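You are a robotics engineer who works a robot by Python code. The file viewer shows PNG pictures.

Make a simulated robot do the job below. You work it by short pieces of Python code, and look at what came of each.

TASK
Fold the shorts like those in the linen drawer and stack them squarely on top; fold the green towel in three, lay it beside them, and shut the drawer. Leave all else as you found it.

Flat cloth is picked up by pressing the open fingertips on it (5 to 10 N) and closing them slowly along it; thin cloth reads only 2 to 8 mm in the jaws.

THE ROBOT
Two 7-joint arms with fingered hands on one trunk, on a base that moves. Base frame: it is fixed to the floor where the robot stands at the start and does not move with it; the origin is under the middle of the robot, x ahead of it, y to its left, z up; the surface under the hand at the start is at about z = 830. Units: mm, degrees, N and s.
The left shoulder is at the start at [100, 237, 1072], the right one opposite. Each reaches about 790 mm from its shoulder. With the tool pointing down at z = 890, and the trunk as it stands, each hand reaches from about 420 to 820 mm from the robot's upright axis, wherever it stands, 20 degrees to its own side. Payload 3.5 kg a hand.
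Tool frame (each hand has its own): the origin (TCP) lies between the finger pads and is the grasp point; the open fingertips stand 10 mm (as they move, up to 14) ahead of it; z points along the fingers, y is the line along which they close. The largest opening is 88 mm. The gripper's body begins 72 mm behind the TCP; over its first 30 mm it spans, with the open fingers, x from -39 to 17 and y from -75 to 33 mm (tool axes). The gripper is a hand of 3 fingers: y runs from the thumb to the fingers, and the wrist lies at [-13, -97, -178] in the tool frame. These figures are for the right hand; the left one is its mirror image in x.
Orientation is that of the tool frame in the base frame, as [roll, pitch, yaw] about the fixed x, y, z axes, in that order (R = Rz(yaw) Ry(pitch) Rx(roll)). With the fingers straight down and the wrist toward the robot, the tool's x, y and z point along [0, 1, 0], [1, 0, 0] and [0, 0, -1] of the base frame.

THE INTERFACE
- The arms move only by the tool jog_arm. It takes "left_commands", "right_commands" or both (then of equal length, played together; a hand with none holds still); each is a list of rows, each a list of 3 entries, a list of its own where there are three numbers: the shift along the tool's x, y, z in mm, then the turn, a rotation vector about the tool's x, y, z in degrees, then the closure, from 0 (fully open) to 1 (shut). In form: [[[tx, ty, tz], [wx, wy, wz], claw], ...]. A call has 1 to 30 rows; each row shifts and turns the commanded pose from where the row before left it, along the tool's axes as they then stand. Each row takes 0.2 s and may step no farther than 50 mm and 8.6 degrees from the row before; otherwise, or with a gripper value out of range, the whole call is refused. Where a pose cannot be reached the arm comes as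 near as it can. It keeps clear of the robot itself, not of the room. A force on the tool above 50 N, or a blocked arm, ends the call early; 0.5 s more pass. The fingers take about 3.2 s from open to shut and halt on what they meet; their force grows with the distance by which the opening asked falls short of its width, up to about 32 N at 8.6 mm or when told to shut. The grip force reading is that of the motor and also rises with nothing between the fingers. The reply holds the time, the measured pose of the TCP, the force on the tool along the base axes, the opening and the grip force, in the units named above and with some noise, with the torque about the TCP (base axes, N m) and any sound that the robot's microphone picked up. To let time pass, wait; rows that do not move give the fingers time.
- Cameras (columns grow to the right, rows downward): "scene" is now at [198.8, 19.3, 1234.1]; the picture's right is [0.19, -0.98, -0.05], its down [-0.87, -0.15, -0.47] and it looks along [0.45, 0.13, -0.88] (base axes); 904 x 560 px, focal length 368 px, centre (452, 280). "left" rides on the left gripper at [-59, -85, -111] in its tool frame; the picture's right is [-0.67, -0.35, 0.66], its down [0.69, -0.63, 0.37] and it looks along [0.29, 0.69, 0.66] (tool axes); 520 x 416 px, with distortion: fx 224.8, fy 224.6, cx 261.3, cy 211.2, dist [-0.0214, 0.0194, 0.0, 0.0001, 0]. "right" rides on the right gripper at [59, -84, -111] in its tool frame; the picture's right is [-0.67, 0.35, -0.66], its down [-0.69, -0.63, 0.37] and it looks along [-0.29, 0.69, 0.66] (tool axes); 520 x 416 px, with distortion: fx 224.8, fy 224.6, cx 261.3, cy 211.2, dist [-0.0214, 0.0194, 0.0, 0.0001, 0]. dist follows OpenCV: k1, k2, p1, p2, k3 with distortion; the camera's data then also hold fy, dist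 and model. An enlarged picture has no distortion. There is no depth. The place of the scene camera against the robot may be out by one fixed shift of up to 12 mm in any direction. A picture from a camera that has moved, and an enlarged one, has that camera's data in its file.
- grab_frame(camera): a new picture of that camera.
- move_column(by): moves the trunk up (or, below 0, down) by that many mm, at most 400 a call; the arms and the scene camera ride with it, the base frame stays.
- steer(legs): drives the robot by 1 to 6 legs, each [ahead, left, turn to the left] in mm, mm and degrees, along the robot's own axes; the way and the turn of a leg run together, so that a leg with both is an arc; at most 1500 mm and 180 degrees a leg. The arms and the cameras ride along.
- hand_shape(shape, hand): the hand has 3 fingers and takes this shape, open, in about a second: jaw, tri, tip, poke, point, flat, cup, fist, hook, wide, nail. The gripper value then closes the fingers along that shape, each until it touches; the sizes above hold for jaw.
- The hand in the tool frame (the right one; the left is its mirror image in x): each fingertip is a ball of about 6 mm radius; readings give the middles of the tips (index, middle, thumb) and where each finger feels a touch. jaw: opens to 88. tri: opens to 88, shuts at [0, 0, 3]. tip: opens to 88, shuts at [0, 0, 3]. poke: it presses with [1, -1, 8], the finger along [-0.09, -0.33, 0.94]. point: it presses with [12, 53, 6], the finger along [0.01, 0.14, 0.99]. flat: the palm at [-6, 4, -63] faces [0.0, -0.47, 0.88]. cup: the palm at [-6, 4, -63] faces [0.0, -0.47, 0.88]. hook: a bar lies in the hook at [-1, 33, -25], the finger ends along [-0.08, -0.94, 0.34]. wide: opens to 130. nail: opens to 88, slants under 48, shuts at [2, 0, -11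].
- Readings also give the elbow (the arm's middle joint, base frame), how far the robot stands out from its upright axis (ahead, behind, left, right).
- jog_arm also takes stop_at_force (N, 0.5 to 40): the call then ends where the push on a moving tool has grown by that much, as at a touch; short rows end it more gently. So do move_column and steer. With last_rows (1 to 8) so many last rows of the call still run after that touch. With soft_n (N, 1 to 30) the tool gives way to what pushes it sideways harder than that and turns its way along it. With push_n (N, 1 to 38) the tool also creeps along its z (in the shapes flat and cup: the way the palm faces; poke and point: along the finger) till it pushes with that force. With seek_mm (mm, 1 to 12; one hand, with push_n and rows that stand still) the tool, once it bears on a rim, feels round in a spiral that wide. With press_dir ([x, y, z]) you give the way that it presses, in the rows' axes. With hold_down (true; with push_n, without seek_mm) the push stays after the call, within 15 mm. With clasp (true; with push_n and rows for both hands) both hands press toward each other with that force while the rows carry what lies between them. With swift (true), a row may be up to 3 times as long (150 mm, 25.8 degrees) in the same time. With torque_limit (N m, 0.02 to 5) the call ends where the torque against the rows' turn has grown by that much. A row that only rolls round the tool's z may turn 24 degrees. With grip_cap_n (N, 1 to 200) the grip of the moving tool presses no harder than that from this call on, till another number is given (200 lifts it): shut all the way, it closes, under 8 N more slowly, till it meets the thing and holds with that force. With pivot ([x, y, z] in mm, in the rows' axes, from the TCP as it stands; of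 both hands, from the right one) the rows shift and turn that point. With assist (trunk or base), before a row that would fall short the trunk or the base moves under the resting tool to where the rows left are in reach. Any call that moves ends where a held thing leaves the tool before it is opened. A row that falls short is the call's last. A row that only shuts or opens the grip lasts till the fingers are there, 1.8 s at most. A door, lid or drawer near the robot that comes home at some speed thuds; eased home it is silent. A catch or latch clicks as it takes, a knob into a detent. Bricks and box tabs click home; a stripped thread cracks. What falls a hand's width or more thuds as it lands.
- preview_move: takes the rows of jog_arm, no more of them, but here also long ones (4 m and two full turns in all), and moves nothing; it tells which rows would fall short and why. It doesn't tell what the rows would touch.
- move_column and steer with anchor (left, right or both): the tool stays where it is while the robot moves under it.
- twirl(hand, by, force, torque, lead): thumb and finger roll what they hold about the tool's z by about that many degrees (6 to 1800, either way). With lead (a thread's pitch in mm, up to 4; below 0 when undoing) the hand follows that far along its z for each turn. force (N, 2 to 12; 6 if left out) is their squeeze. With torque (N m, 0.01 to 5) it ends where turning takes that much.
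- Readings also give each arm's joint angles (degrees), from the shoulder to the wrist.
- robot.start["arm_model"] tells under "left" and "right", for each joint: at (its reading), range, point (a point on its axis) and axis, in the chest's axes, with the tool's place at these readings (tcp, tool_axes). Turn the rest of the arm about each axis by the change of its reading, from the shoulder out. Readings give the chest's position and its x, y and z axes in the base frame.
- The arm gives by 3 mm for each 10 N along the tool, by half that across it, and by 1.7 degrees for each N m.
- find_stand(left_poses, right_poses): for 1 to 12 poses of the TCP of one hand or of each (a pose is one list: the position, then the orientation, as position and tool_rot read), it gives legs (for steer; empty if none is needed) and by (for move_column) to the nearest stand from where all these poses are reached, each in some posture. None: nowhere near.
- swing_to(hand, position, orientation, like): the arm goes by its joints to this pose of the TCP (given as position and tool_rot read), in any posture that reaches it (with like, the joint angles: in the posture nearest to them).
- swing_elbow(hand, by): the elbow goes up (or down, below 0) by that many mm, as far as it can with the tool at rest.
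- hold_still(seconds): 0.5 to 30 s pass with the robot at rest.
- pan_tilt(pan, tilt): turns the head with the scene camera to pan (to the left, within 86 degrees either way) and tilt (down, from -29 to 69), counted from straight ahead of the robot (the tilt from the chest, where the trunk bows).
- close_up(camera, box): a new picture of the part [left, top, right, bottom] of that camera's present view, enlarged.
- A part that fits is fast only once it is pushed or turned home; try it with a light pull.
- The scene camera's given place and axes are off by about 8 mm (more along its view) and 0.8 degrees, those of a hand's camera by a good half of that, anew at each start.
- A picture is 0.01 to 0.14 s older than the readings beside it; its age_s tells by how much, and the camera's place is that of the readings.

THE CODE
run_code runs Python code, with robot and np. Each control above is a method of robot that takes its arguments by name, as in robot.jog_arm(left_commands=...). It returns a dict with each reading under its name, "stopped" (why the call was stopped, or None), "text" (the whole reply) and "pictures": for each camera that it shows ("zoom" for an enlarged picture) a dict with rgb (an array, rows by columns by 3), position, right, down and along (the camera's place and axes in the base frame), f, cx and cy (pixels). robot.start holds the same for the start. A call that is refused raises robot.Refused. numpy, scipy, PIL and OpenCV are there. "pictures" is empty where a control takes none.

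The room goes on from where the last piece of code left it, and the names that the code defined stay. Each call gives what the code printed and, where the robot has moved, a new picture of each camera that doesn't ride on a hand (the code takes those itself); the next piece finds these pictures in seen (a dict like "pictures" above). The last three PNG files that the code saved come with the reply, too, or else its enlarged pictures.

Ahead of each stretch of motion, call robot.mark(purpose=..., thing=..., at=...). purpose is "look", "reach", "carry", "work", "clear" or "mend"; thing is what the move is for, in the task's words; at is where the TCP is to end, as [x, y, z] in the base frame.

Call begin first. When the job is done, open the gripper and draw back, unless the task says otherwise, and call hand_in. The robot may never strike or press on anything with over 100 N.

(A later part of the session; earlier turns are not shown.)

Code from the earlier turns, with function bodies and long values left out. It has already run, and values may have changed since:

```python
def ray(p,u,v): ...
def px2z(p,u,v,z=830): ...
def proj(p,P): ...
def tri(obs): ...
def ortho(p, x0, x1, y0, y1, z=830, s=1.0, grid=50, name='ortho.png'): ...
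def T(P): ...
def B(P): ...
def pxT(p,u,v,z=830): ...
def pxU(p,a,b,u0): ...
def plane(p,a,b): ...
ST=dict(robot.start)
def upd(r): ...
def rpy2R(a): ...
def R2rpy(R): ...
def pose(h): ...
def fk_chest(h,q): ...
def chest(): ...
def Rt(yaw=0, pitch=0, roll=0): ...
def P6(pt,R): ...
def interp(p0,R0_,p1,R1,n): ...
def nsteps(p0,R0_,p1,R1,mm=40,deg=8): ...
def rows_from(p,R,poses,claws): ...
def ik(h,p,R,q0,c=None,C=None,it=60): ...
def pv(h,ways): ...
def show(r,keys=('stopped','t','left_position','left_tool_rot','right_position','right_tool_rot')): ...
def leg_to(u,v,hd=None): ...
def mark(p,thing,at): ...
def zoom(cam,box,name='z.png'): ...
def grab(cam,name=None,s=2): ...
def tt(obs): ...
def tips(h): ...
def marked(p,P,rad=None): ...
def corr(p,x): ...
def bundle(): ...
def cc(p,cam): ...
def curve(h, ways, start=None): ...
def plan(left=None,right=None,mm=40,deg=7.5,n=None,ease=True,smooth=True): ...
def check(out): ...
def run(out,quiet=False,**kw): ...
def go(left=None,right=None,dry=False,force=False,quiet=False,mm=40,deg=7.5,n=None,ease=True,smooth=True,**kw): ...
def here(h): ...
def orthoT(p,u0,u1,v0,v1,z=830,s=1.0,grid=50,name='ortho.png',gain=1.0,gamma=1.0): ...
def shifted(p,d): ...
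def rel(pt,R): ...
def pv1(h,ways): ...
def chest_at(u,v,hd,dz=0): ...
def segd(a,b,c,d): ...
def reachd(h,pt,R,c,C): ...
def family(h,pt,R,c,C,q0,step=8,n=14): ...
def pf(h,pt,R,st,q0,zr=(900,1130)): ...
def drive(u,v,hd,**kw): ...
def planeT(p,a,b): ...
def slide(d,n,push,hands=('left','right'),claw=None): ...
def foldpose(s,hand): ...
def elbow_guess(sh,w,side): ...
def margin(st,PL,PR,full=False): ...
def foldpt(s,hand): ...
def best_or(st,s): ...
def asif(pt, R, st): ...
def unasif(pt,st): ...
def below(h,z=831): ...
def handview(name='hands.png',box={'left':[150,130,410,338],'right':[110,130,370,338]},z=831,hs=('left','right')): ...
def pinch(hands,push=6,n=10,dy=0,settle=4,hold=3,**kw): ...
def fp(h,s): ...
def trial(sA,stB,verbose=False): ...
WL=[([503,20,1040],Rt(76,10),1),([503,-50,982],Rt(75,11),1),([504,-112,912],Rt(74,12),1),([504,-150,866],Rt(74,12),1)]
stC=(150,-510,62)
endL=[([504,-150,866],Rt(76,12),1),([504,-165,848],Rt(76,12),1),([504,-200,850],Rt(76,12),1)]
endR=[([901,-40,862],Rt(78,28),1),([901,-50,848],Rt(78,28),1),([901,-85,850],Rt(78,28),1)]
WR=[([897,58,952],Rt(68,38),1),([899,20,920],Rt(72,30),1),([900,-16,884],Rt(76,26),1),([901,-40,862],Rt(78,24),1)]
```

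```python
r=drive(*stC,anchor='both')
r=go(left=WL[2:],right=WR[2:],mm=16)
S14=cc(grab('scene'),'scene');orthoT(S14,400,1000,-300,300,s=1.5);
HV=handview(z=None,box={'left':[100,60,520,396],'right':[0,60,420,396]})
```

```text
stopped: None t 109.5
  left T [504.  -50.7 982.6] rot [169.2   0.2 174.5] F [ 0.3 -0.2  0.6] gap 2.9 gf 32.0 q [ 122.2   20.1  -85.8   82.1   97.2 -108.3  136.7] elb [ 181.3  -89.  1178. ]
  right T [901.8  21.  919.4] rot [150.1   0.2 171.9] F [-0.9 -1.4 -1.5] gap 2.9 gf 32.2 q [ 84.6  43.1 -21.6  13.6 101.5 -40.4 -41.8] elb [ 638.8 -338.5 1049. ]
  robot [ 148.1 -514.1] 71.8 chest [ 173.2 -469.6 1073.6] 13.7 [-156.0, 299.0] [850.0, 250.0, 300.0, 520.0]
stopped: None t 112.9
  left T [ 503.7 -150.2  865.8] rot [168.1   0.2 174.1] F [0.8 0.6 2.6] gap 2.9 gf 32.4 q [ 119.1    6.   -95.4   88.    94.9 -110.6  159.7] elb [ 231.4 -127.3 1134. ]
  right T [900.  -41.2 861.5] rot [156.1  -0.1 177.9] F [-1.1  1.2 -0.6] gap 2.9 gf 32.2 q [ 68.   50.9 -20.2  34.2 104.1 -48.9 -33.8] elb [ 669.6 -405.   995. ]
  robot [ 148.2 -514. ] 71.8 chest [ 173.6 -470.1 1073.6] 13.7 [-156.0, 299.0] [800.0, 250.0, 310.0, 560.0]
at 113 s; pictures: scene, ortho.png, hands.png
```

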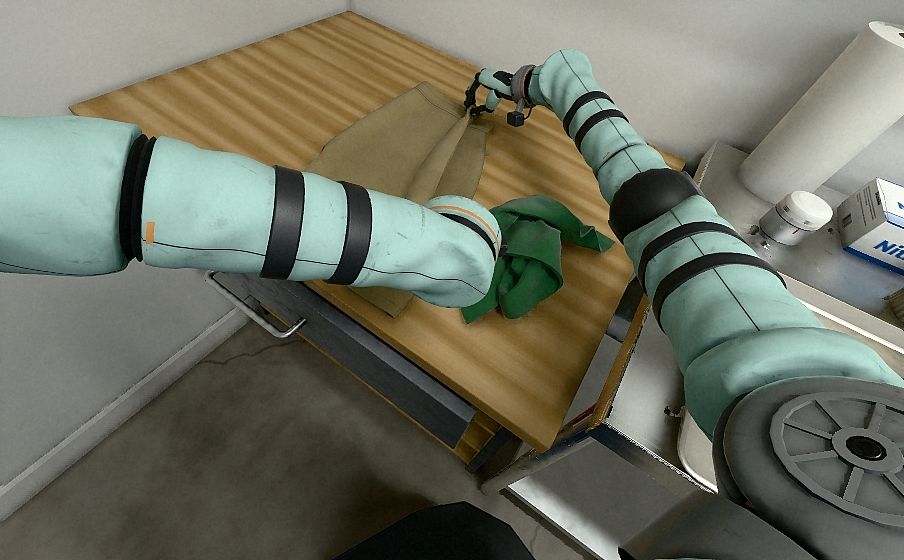

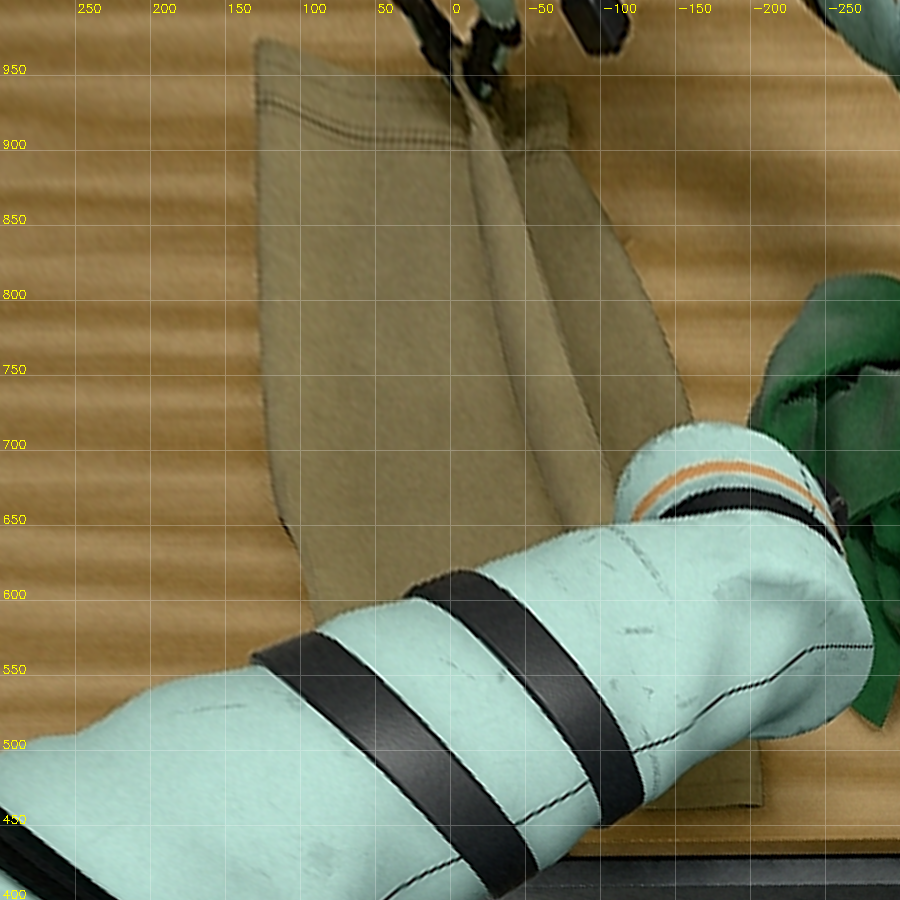

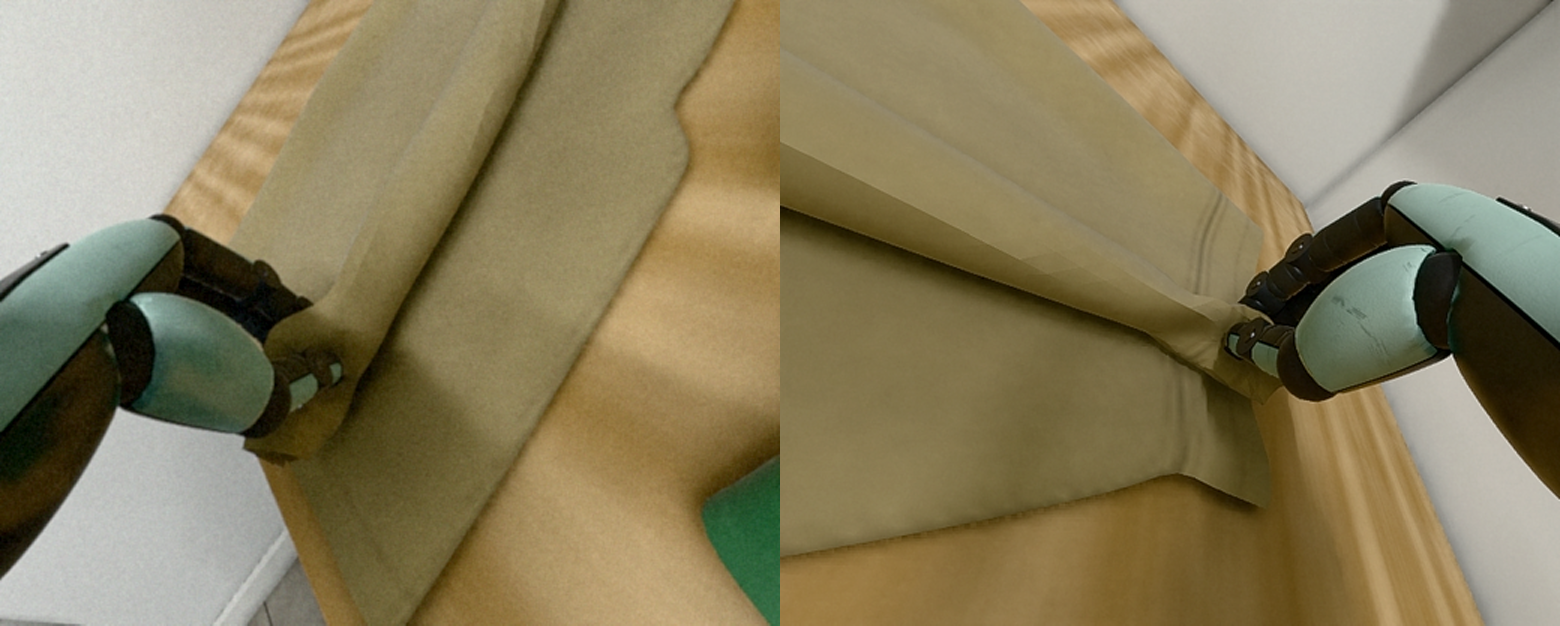

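```python
mark('work','shorts',[504,-163,848])
endL=[([504,-163,849],Rt(74,10),1)];endR=[([901,-48,850],Rt(78,20),1)]
go(left=[([504,-163,849],Rt(74,10),1),([504,-215,847],Rt(72,8),1)],right=[([901,-48,850],Rt(78,20),1),([901,-100,847],Rt(78,15),1)],dry=True)
r=go(left=endL,right=endR,mm=6)
mark('clear','shorts',[504,-178,848])
r=go(left=[([504,-175,848],Rt(74,10),0.65)],right=[([901,-60,848],Rt(78,20),0.65)],n=8,ease=False)
HV=handview(z=None,box={'left':[100,60,520,396],'right':[0,60,420,396]})
```

```text
4 rows: every row is in reach
stopped: None t 114.4
  left T [ 503.7 -162.1  850.2] rot [169.9  -0.2 174.2] F [1.7 2.  4.2] gap 2.9 gf 31.7 q [ 117.9    4.   -95.7   86.6   95.4 -110.   160. ] elb [ 236.6 -132.3 1124. ]
  right T [900.5 -47.7 850.9] rot [159.9   0.1 178. ] F [-2.1 -0.2  0.2] gap 2.9 gf 32.0 q [ 69.7  50.4 -21.7  31.1 103.1 -51.8 -32.5] elb [ 667.8 -398.5 1000. ]
  robot [ 148.2 -514. ] 71.8 chest [ 173.2 -470.1 1073.7] 13.7 [-156.0, 299.0] [790.0, 250.0, 310.0, 560.0]
stopped: None t 116.4
  left T [ 503.5 -175.9  846.9] rot [170.1  -0.3 173.6] F [0.8 1.7 0.6] gap 31.3 gf 0.1 q [ 118.3    2.5  -95.8   86.8   96.1 -110.4  161.2] elb [ 241.4 -139.2 1123. ]
  right T [900.8 -60.2 848.5] rot [160.    0.1 178. ] F [-0.1  3.3  2.2] gap 30.7 gf 0.1 q [ 66.   52.6 -21.5  36.6 103.  -51.6 -29.7] elb [ 673.8 -415.8  992. ]
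  robot [ 148.2 -514. ] 71.8 chest [ 172.9 -470.5 1073.7] 13.7 [-156.0, 299.0] [790.0, 250.0, 310.0, 560.0]
at 116 s; pictures: scene, hands.png
```

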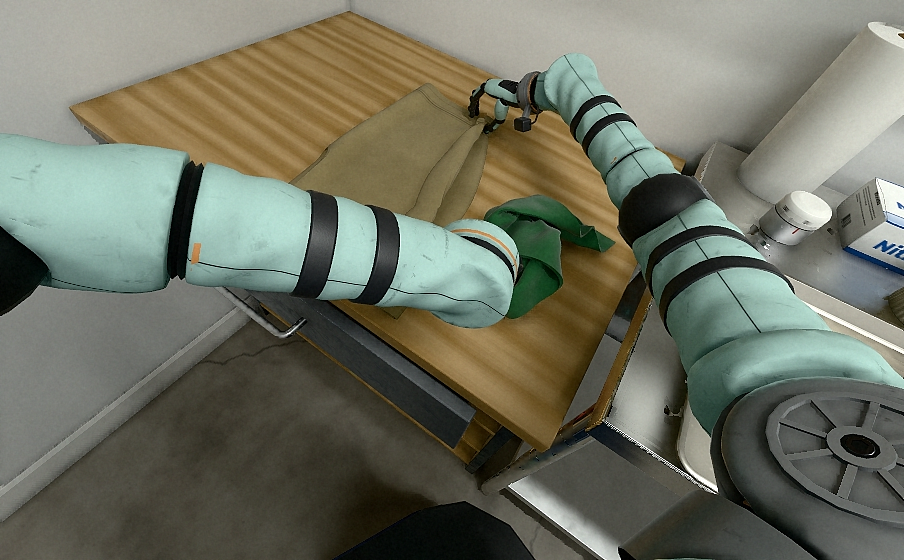

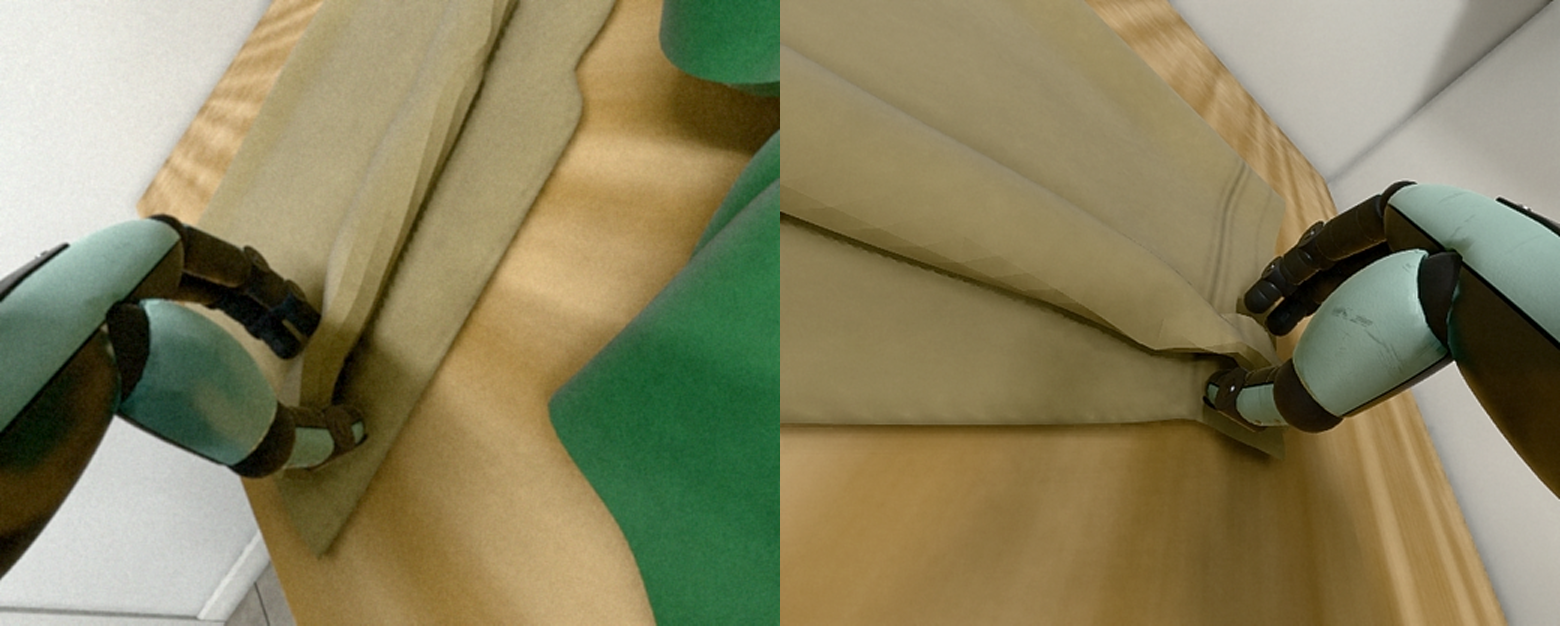

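```python
mark('work','shorts',[500,-235,851])
r=go(left=[([503,-180,852],Rt(74,-8),0.65),([500,-240,851],Rt(70,-8),0.65)],right=[([901,-64,853],Rt(78,-6),0.65),([903,-122,852],Rt(78,-8),0.65)],mm=7,deg=6)
HV=handview(z=None,box={'left':[100,60,520,396],'right':[0,60,420,396]})
```

```text
16 rows: right hand would fall short: row 4, 5, 6 (row 4: the arm is stretched; short by 1.0 mm and 5.0 degrees; the last pose is in reach with the trunk moved by -150.0 mm; with assist the robot looks for a place from which the rows are in reach)
Traceback (most recent call last):
  File "code54", line 3, in <module>
    r=go(left=[([503,-180,852],Rt(74,-8),0.65),([500,-240,851],Rt(70,-8),0.65)],right=[([901,-64,853],Rt(78,-6),0.65),([903,-122,852],Rt(78,-8),0.65)],mm=7,deg=6)
  File "code12", line 64, in go
    if 'short' in t and not force: raise RuntimeError('not in reach')
                                   ^^^^^^^^^^^^^^^^^^^^^^^^^^^^^^^^^^
RuntimeError: not in reach
at 116 s; pictures: scene
```

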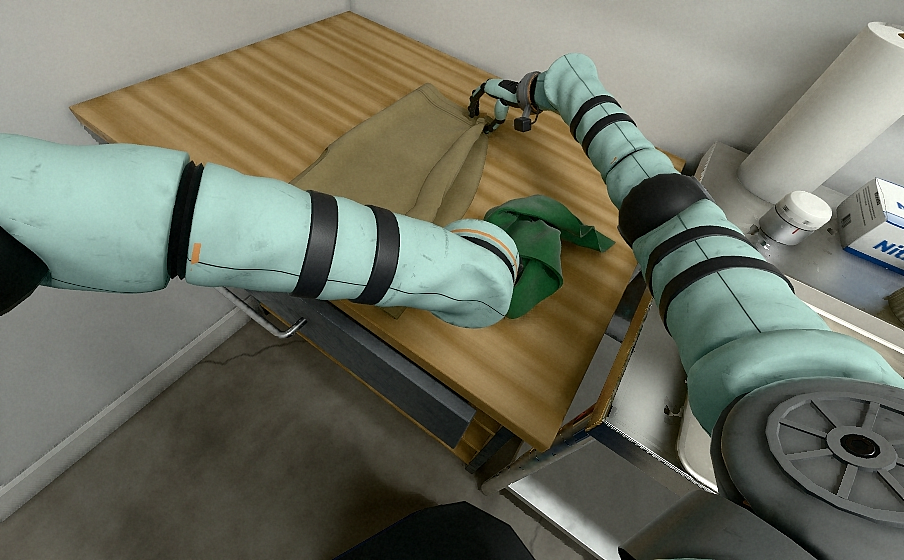

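```python
r=go(left=[([503,-180,852],Rt(74,-8),0.65),([500,-240,851],Rt(70,-8),0.65)],right=[([901,-66,850],Rt(74,4),0.65),([903,-124,850],Rt(72,-3),0.65)],mm=7,deg=6)
HV=handview(z=None,box={'left':[100,60,520,396],'right':[0,60,420,396]})
```

```text
stopped: None t 119.9
  left T [ 500.7 -240.3  850.2] rot [-172.2    0.2  170.2] F [-0.1  2.1  1.7] gap 31.3 gf 0.0 q [ 116.2    2.6  -87.4   86.2  104.7 -105.1  151.8] elb [ 240.  -135.9 1117. ]
  right T [ 901.8 -124.4  848.4] rot [-178.     0.   172.7] F [-1.   1.5  0.4] gap 32.5 gf 0.1 q [ 71.3  59.7 -36.   39.5 101.3 -71.4  -3.8] elb [ 686.  -427.1 1028. ]
  robot [ 148.2 -514. ] 71.8 chest [ 173.5 -470.7 1074.2] 13.7 [-156.0, 299.0] [750.0, 250.0, 310.0, 560.0]
at 120 s; pictures: scene, hands.png
```

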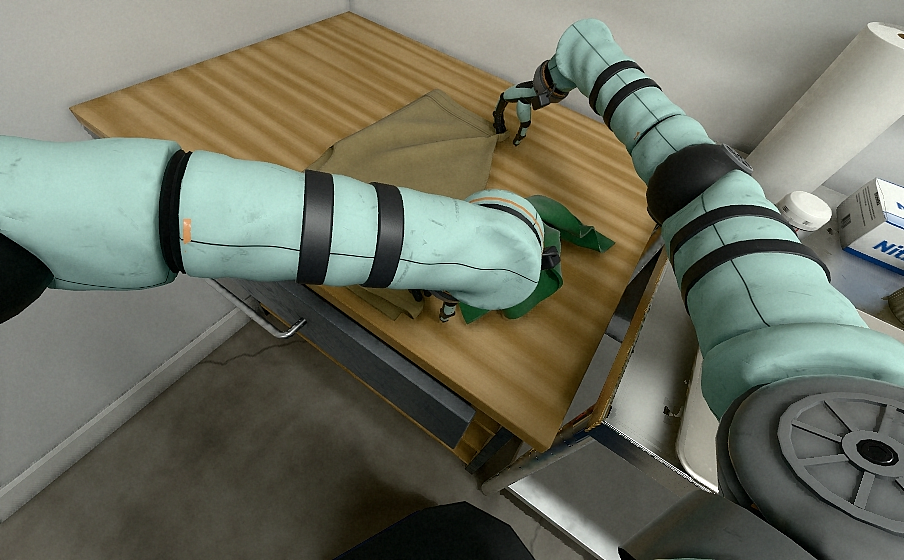

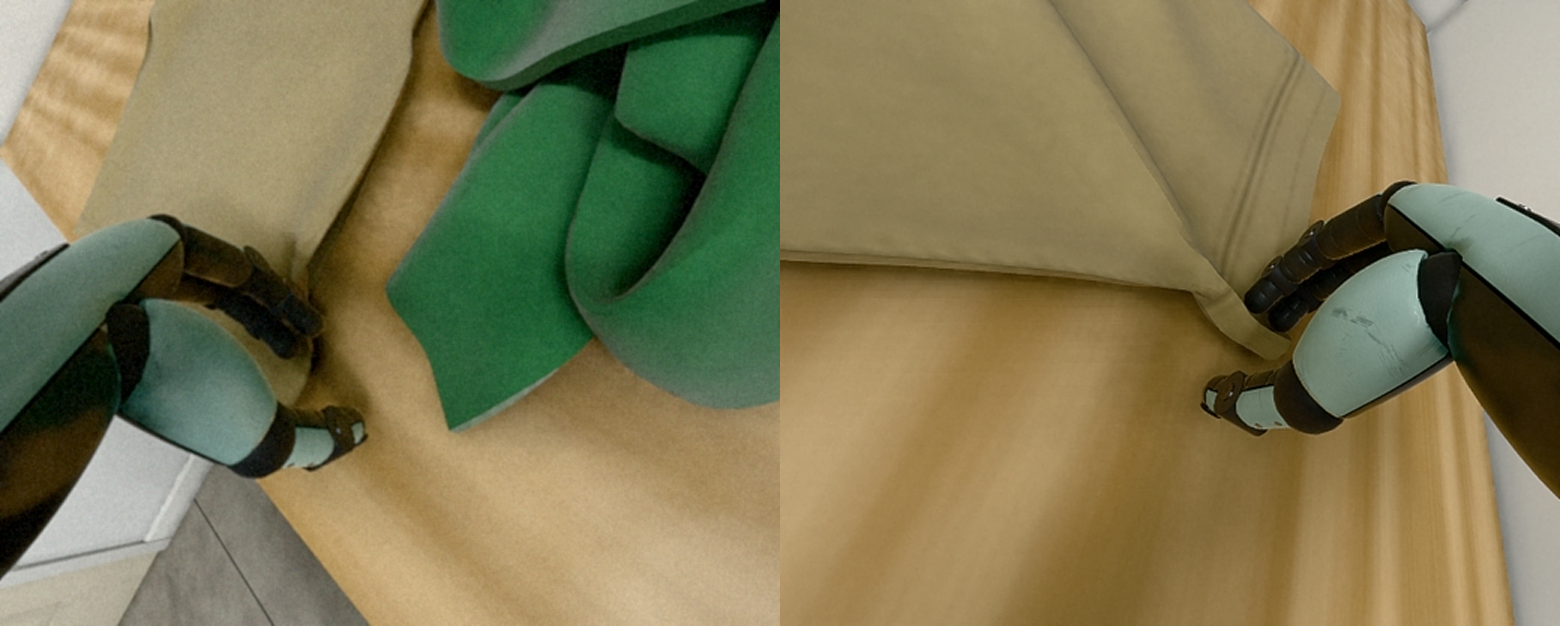

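```python
mark('clear','shorts',[230,-20,950])
pl,pr=here('left'),here('right')
r=go(left=[(pl+[0,0,30],Rt(70,-4),0.65),([400,-130,940],Rt(66,5),0.65),([230,20,950],Rt(62,10),0.62)],right=[(pr+[0,0,30],Rt(72,2),0.65),([800,-170,970],Rt(66,8),0.5),([690,-220,1010],Rt(60,10),0.3)],mm=30)
S15=cc(grab('scene'),'scene');orthoT(S15,400,1000,-300,300,z=834,s=1.5);
Zg=cc(zoom('scene',[220,60,580,340],'z.png'),'scene')
```

```text
stopped: None t 124.8
  left T [230.1  19.8 949.5] rot [170.2   0.1 162.1] F [3.  0.2 0.9] gap 32.5 gf 0.0 q [100.3  78.7 -78.1 135.6  78.3 -89.9 115.2] elb [-122.2  -36.3 1150. ]
  right T [ 690.2 -219.1 1010.6] rot [170.3   0.  159.9] F [-0.4  0.9 -0.1] gap 61.3 gf 0.0 q [ 56.2 105.5 -28.7 125.7  92.8 -70.6  74.4] elb [ 683.4 -619.6 1156. ]
  robot [ 148.2 -514. ] 71.8 chest [ 171.6 -470.3 1073.2] 13.7 [-156.0, 299.0] [560.0, 250.0, 530.0, 600.0]
at 125 s; pictures: scene, ortho.png, z.png
```

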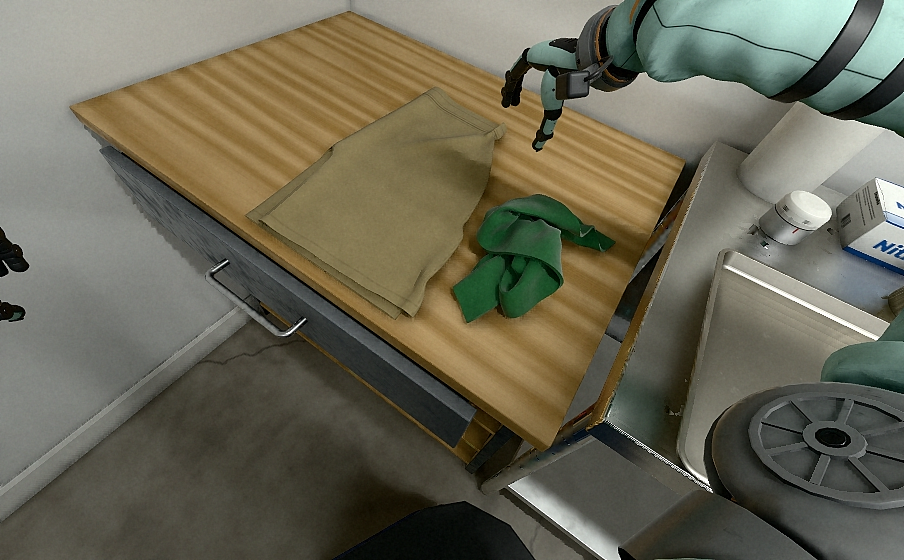

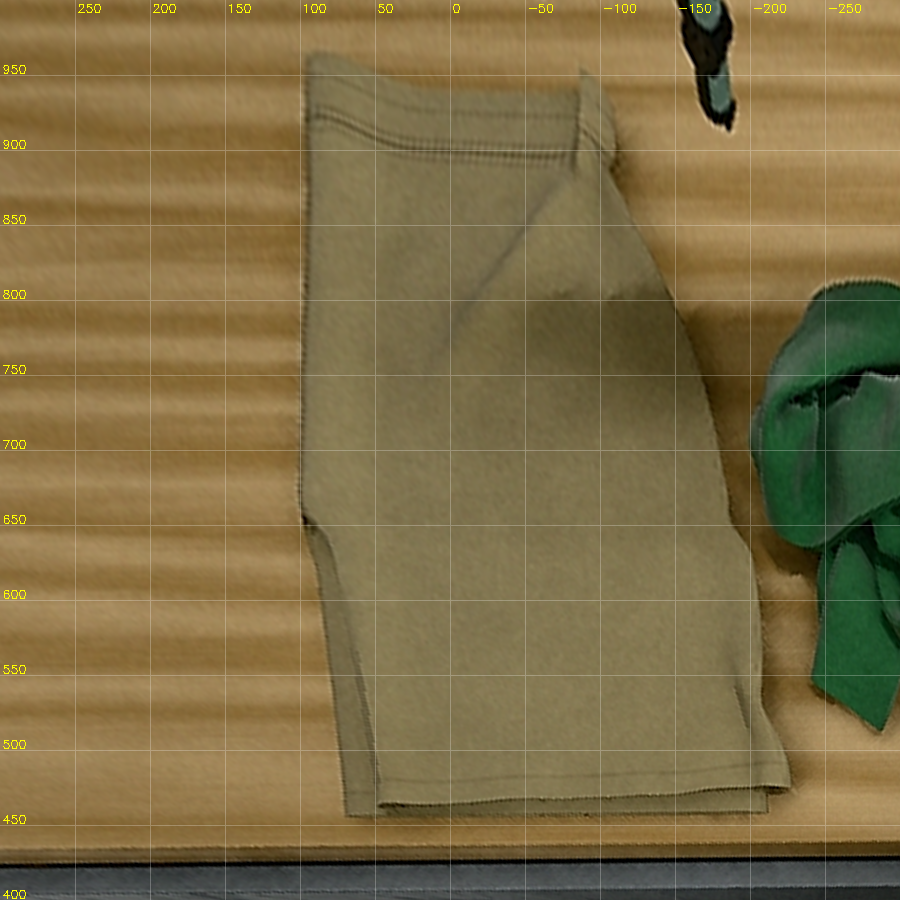

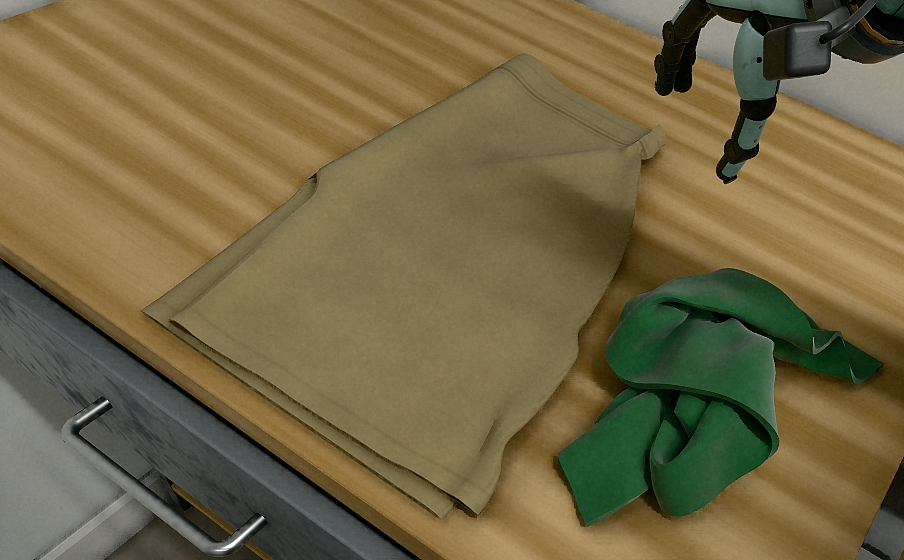

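```python
R6=cc(grab('right','right.png'),'right')
Zw=cc(zoom('scene',[420,80,540,160],'z.png'),'scene')
uv,_=proj(R6,B([[915,-90,835]]));print(uv)
a,b=uv[0]
Zw2=cc(zoom('right',[max(0,a-50),max(0,b-40),a+50,b+40],'z2.png'),'right')
```

```text
[[267.  245.2]]
at 125 s; pictures: right.png, z.png, z2.png
```

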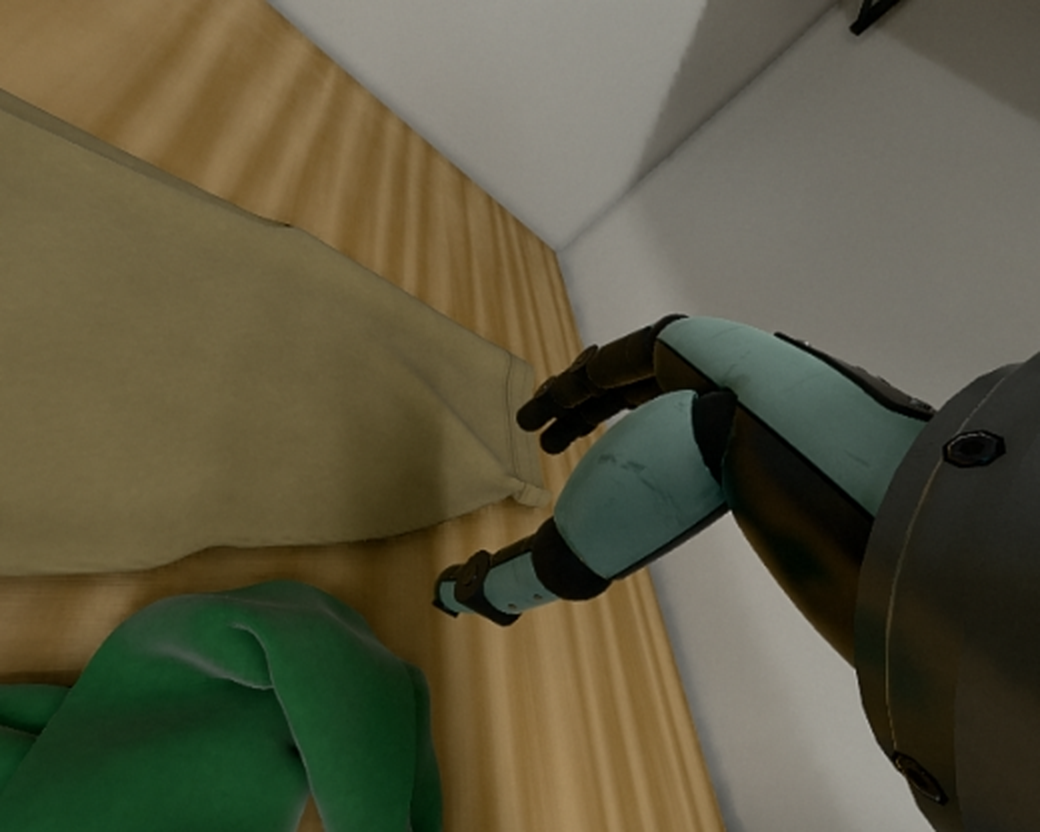

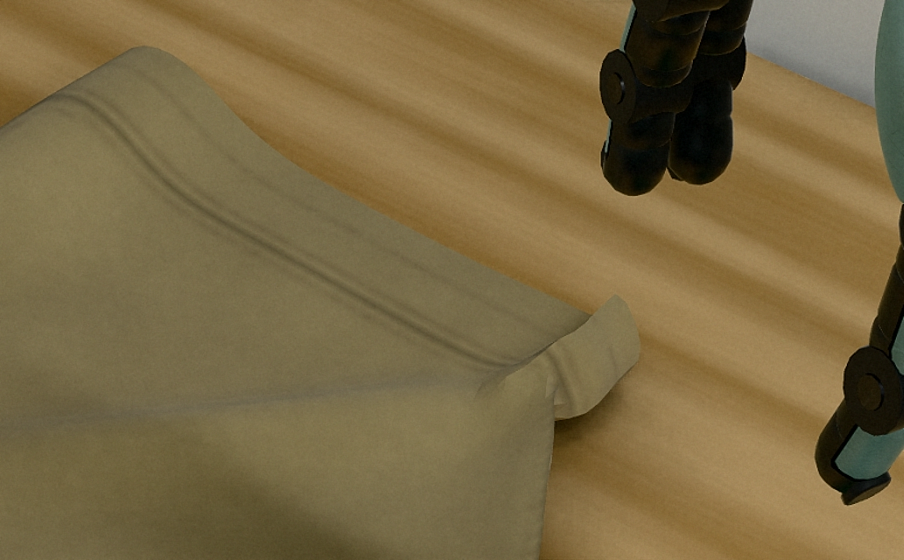

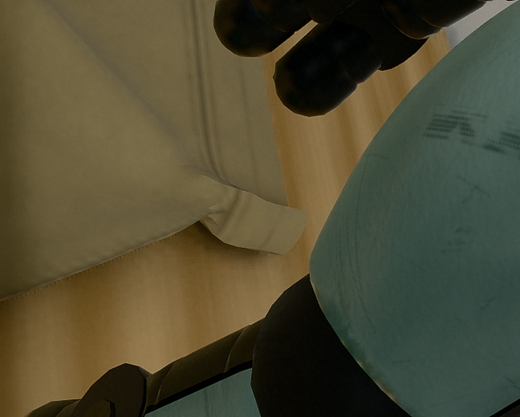

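```python
import re
for z in(660,720,790):
  for yaw,pit in((-130,20),(-150,10),(-120,35),(-170,0)):
    best=None
    for d in range(200,-41,-15):
        t=pv1('left',[rel([480,200,850],Rt(0,0)),rel([450,150,z],Rt(-45,0)),rel([330,60,z],Rt(-100,pit)),rel([230,20,z],Rt(yaw,pit)),rel([d,20,z],Rt(yaw,pit))])
        if 'short' in t: break
        best=d
    print(z,yaw,pit,best,t[:110])
```

```text
660 -130 20 200 left hand would fall short: row 5 (row 5: the arm would meet the robot's body; short by 14.0 mm and 0.0 degree
660 -150 10 None left hand would fall short: row 5 (row 5: the arm would meet the robot's body; short by 5.0 mm and 0.0 degrees
660 -120 35 200 left hand would fall short: row 5 (row 5: the arm would meet the robot's body; short by 8.0 mm and 0.0 degrees
660 -170 0 None left hand would fall short: row 5 (row 5: the arm would meet the robot's body; short by 14.0 mm and 0.0 degree
720 -130 20 65 left hand would fall short: row 5 (row 5: the arm would meet the robot's body; short by 10.0 mm and 0.0 degree
720 -150 10 65 left hand would fall short: row 5 (row 5: the arm would meet the robot's body; short by 16.0 mm and 0.0 degree
720 -120 35 65 left hand would fall short: row 5 (row 5: the arm would meet the robot's body; short by 11.0 mm and 0.0 degree
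720 -170 0 80 left hand would fall short: row 5 (row 5: the arm would meet the robot's body; short by 10.0 mm and 0.0 degree
790 -130 20 140 left hand would fall short: row 5 (row 5: joint 4 at its end (1 is at the shoulder); short by 19.0 mm and 0.0 
790 -150 10 95 left hand would fall short: row 5 (row 5: joint 4 at its end (1 is at the shoulder); short by 22.0 mm and 0.0 
790 -120 35 110 left hand would fall short: row 5 (row 5: joint 4 at its end (1 is at the shoulder); short by 10.0 mm and 0.0 
790 -170 0 95 left hand would fall short: row 5 (row 5: the arm would meet the robot's body; short by 16.0 mm and 0.0 degree
at 125 s; pictures: scene
```

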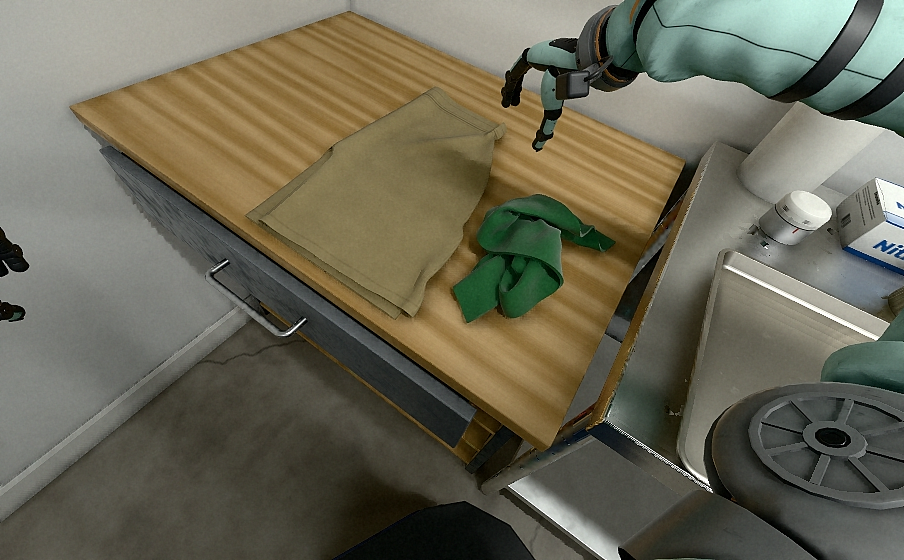

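```python
for z in(540,580,620,645,670,685,700):
  o=[]
  for yaw,pit in((-120,20),(-90,30)):
    best=None
    for d in range(290,-41,-10):
        t=pv1('left',[rel([480,200,850],Rt(0,0)),rel([450,150,z],Rt(-45,0)),rel([380,60,z],Rt(-90,pit)),rel([310,20,z],Rt(yaw,pit)),rel([d,20,z],Rt(yaw,pit))])
        if 'short' in t: break
        best=d
    o.append((best,t[41:85]))
  print(z,o)
```

```text
540 [(190, " the arm would meet the robot's body; short "), (240, " the arm would meet the robot's body; short ")]
580 [(190, " the arm would meet the robot's body; short "), (240, " the arm would meet the robot's body; short ")]
620 [(200, " the arm would meet the robot's body; short "), (240, " the arm would meet the robot's body; short ")]
645 [(200, " the arm would meet the robot's body; short "), (190, " the arm would meet the robot's body; short ")]
670 [(190, " the arm would meet the robot's body; short "), (180, " the arm would meet the robot's body; short ")]
685 [(180, " the arm would meet the robot's body; short "), (180, " the arm would meet the robot's body; short ")]
700 [(160, " the arm would meet the robot's body; short "), (170, " the arm would meet the robot's body; short ")]
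at 125 s; pictures: scene
```

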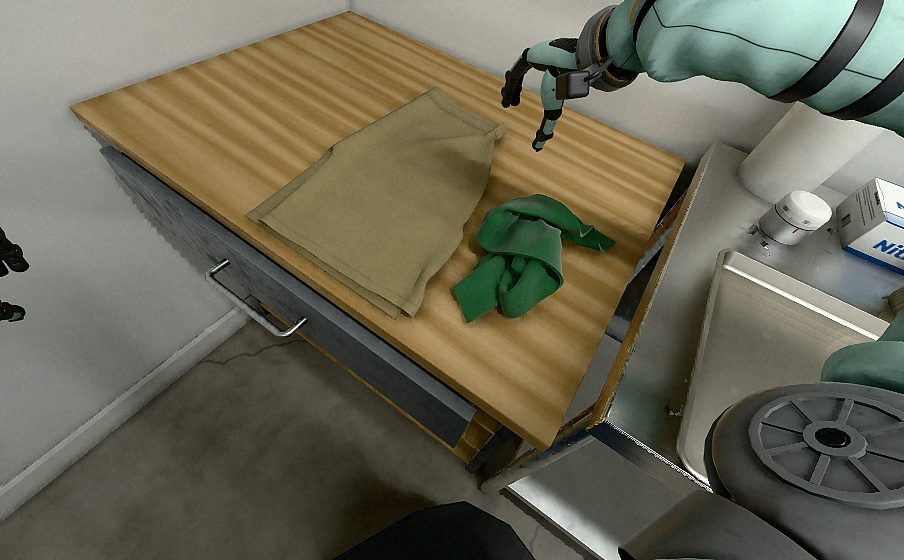

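```python
mark('reach','shorts',[560,-50,845])
r=go(right=[([580,-70,900],Rt(55,0),0.3),([560,-50,848],Rt(55,0),0.3)],mm=28)
mark('work','shorts',[515,-50,843])
r=run({'right_commands':[[[0,0,0],[0,0,0],0.3]]*6},push_n=5,quiet=True);print(here('right'),ST['right_wrist_force'])
r=slide([-45,0,0],7,5,hands=('right',))
mark('clear','shorts',[560,-200,970])
p=here('right')
r=go(right=[(p+[0,0,25],None,0.3),([600,-200,980],Rt(55,5),0.1)],mm=30)
S16=cc(grab('scene'),'scene');orthoT(S16,380,980,-300,300,z=834,s=1.5);
```

```text
stopped: None t 127.7
  left T [229.3  20.1 949.5] rot [170.2   0.1 162.2] F [3.  0.1 0.8] gap 32.5 gf 0.0 q [100.4  78.8 -78.1 135.8  78.3 -90.  115.3] elb [-122.2  -36.3 1150. ]
  right T [559.4 -49.8 847.7] rot [-180.    -0.1  154.8] F [-0.4 -0.   0.5] gap 61.3 gf 0.0 q [  73.8   50.5  -55.1  104.    73.4 -102.2  103.6] elb [ 661.2 -384.1 1002. ]
  robot [ 148.2 -514. ] 71.8 chest [ 171.2 -469.1 1073.2] 13.7 [-156.0, 299.0] [660.0, 250.0, 530.0, 460.0]
[559.6 -49.9 843.3] [-1.0, -0.3, 3.6]
stopped: None t 131.2
  left T [229.4  19.9 949.4] rot [170.2   0.1 162.2] F [2.8 0.  0.7] gap 32.5 gf 0.1 q [100.3  78.7 -78.1 135.7  78.3 -90.  115.2] elb [-122.2  -36.3 1150. ]
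  right T [515.7 -49.4 842.8] rot [179.7   0.  154.7] F [ 4.7 -0.5  6.3] gap 60.9 gf 0.1 q [  75.2   45.7  -57.6  106.2   73.7 -108.4  112. ] elb [ 645.6 -363.1  995. ]
  robot [ 148.2 -514. ] 71.8 chest [ 171.1 -469.7 1073.2] 13.7 [-156.0, 299.0] [640.0, 250.0, 530.0, 430.0]
stopped: None t 133.7
  left T [229.7  20.1 949.4] rot [170.2   0.1 162.2] F [3.1 0.5 0.6] gap 32.5 gf 0.1 q [100.3  78.7 -78.1 135.6  78.3 -89.9 115.2] elb [-122.2  -36.3 1150. ]
  right T [ 599.8 -199.8  978. ] rot [175.   -0.1 155.5] F [-2.4  0.1 -1.3] gap 78.8 gf 0.1 q [  70.9   85.9  -38.1  135.1   96.1 -103.6  106.3] elb [ 707.5 -535.5 1104. ]
  robot [ 148.2 -514. ] 71.8 chest [ 171.4 -470.  1073.2] 13.7 [-156.0, 299.0] [550.0, 250.0, 530.0, 570.0]
at 134 s; pictures: scene, ortho.png
```

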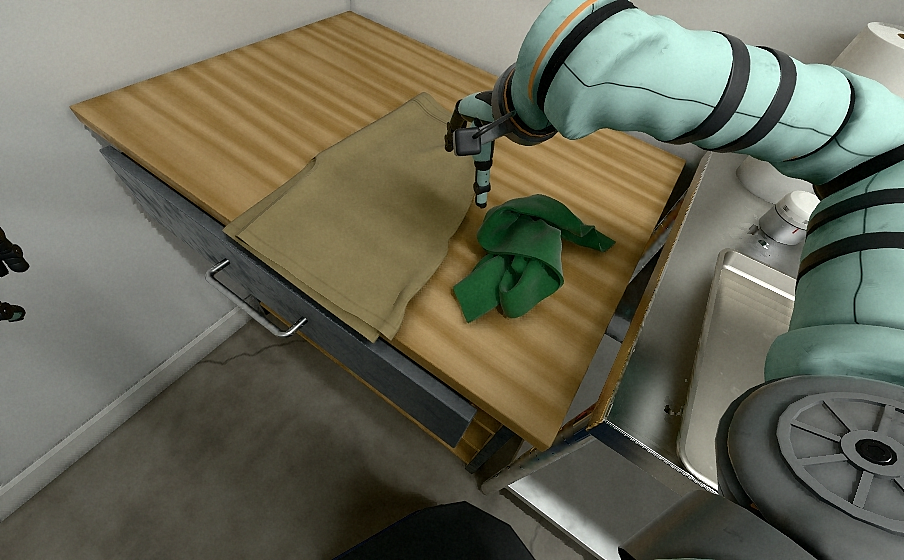

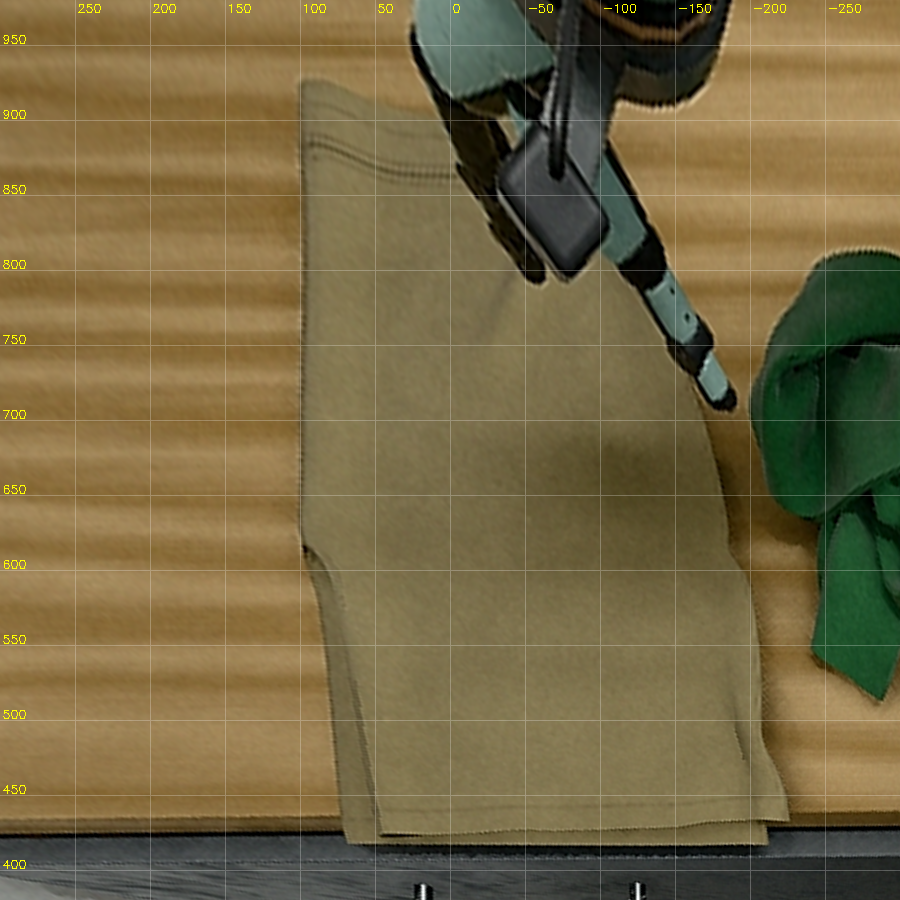

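```python
mark('look','linen drawer',here('left'))
upd(robot.pan_tilt(pan=80,tilt=30))
```

```text
at 136 s; pictures: scene
```

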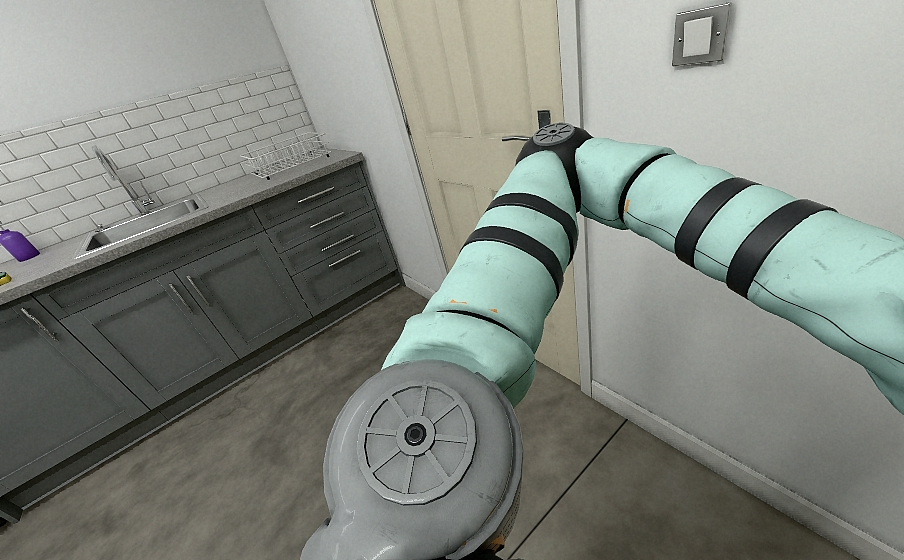

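```python
S17=cc(seen['scene'],'scene')
def pxV(p,a,b,v0):
    o,d=ray(p,a,b);o=T(o);d=T(d);return o+d*(v0-o[1])/d[1]
print('switch',pxV(S17,700,35,497),'door handle',pxV(S17,544,120,497),pxV(S17,503,138,445),'door edge',pxT(S17,583,395,0),'counter',pxT(S17,403,285,0),pxT(S17,150,430,0))
stD=(-245,-110,0)
print(unasif(T(ST['left_elbow']),stD),unasif(here('left'),stD),unasif(here('right'),stD))
mark('reach','linen drawer handle',[360,50,760])
drive(*stD)
upd(robot.pan_tilt(pan=8,tilt=40))
```

```text
switch [-225.4  497.  1194.7] door handle [-598.5  497.  1052.6] [-713.6  445.  1017.7] door edge [-501.3  470.2    0. ] counter [-1915.1   457.7     0. ] [-1969.5 -1098.6     0. ]
[  48.   354.2 1150. ] [264.   70.8 949.4] [ 245.6 -359.1  977.9]
stopped: None t 139.7
  left T [265.6  65.2 949.7] rot [170.2   0.1 100.1] F [ 1.1 -0.4  0.7] gap 32.5 gf 0.1 q [100.4  78.6 -78.1 135.6  78.3 -90.  115.2] elb [  51.7  349.3 1150. ]
  right T [ 244.7 -364.4  978.2] rot [174.9   0.   93.4] F [-0.1  0.5 -0.2] gap 78.8 gf 0.0 q [  71.    85.9  -38.1  135.2   96.  -103.7  106.4] elb [  -1.6 -617.2 1104. ]
  robot [-238.1 -112.6] 10.0 chest [-194.8 -112.4 1073.2] 13.7 [-156.0, 299.0] [550.0, 250.0, 530.0, 560.0]
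  >> cut short: leg 1
at 142 s; pictures: scene
```

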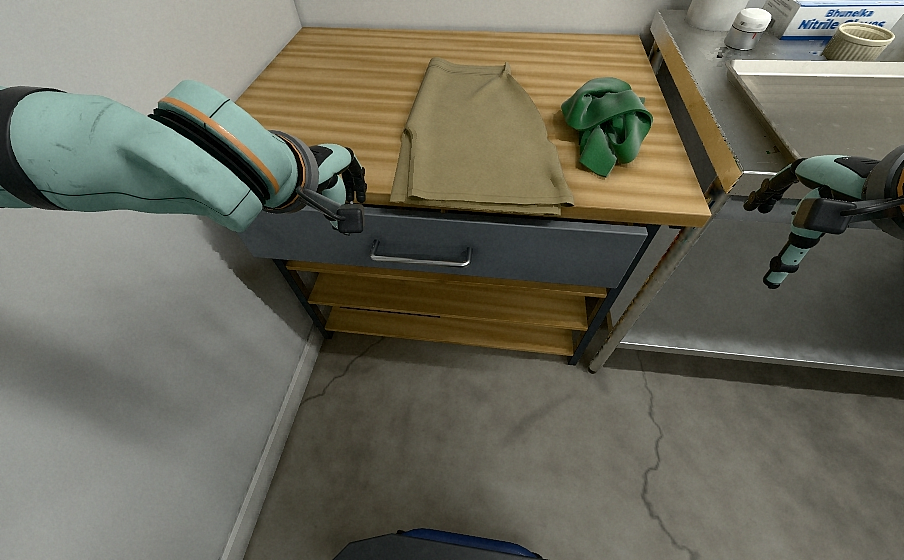

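```python
print([k for k in ST.keys()]);print(ST.get('cut short'))
S18=cc(seen['scene'],'scene')
Zh=cc(zoom('scene',[340,190,520,300],'z.png'),'scene')
L7=cc(grab('left','left.png'),'left')
print(pxT(S18,421,260.5,722),pxT(S18,374,257,722),pxT(S18,468,264,722))
```

```text
['stopped', 'text', 't', 'left_position', 'left_tool_rot', 'left_wrist_force', 'left_ft_torque', 'left_finger_gap', 'left_gripper_force', 'left_shape', 'left_fingertips', 'left_joint angles', 'left_elbow', 'right_position', 'right_tool_rot', 'right_wrist_force', 'right_ft_torque', 'right_finger_gap', 'right_gripper_force', 'right_shape', 'right_fingertips', 'right_joint angles', 'right_elbow', 'trunk travel left (down, up)', 'robot x, y, heading', 'stands out', 'chest position', 'chest axes', 'head pan, tilt', 'pictures', 'arm_model', "left joints allow a turn about the tool's z of", "right joints allow a turn about the tool's z of", 'left_touch', 'left_mean force', 'right_mean force', 'stopped in row 16 (left hand)', 'cut short']
leg 1
[383.1  24.8 722. ] [381.2 114.1 722. ] [384.9 -62.5 722. ]
at 142 s; pictures: z.png, left.png
```

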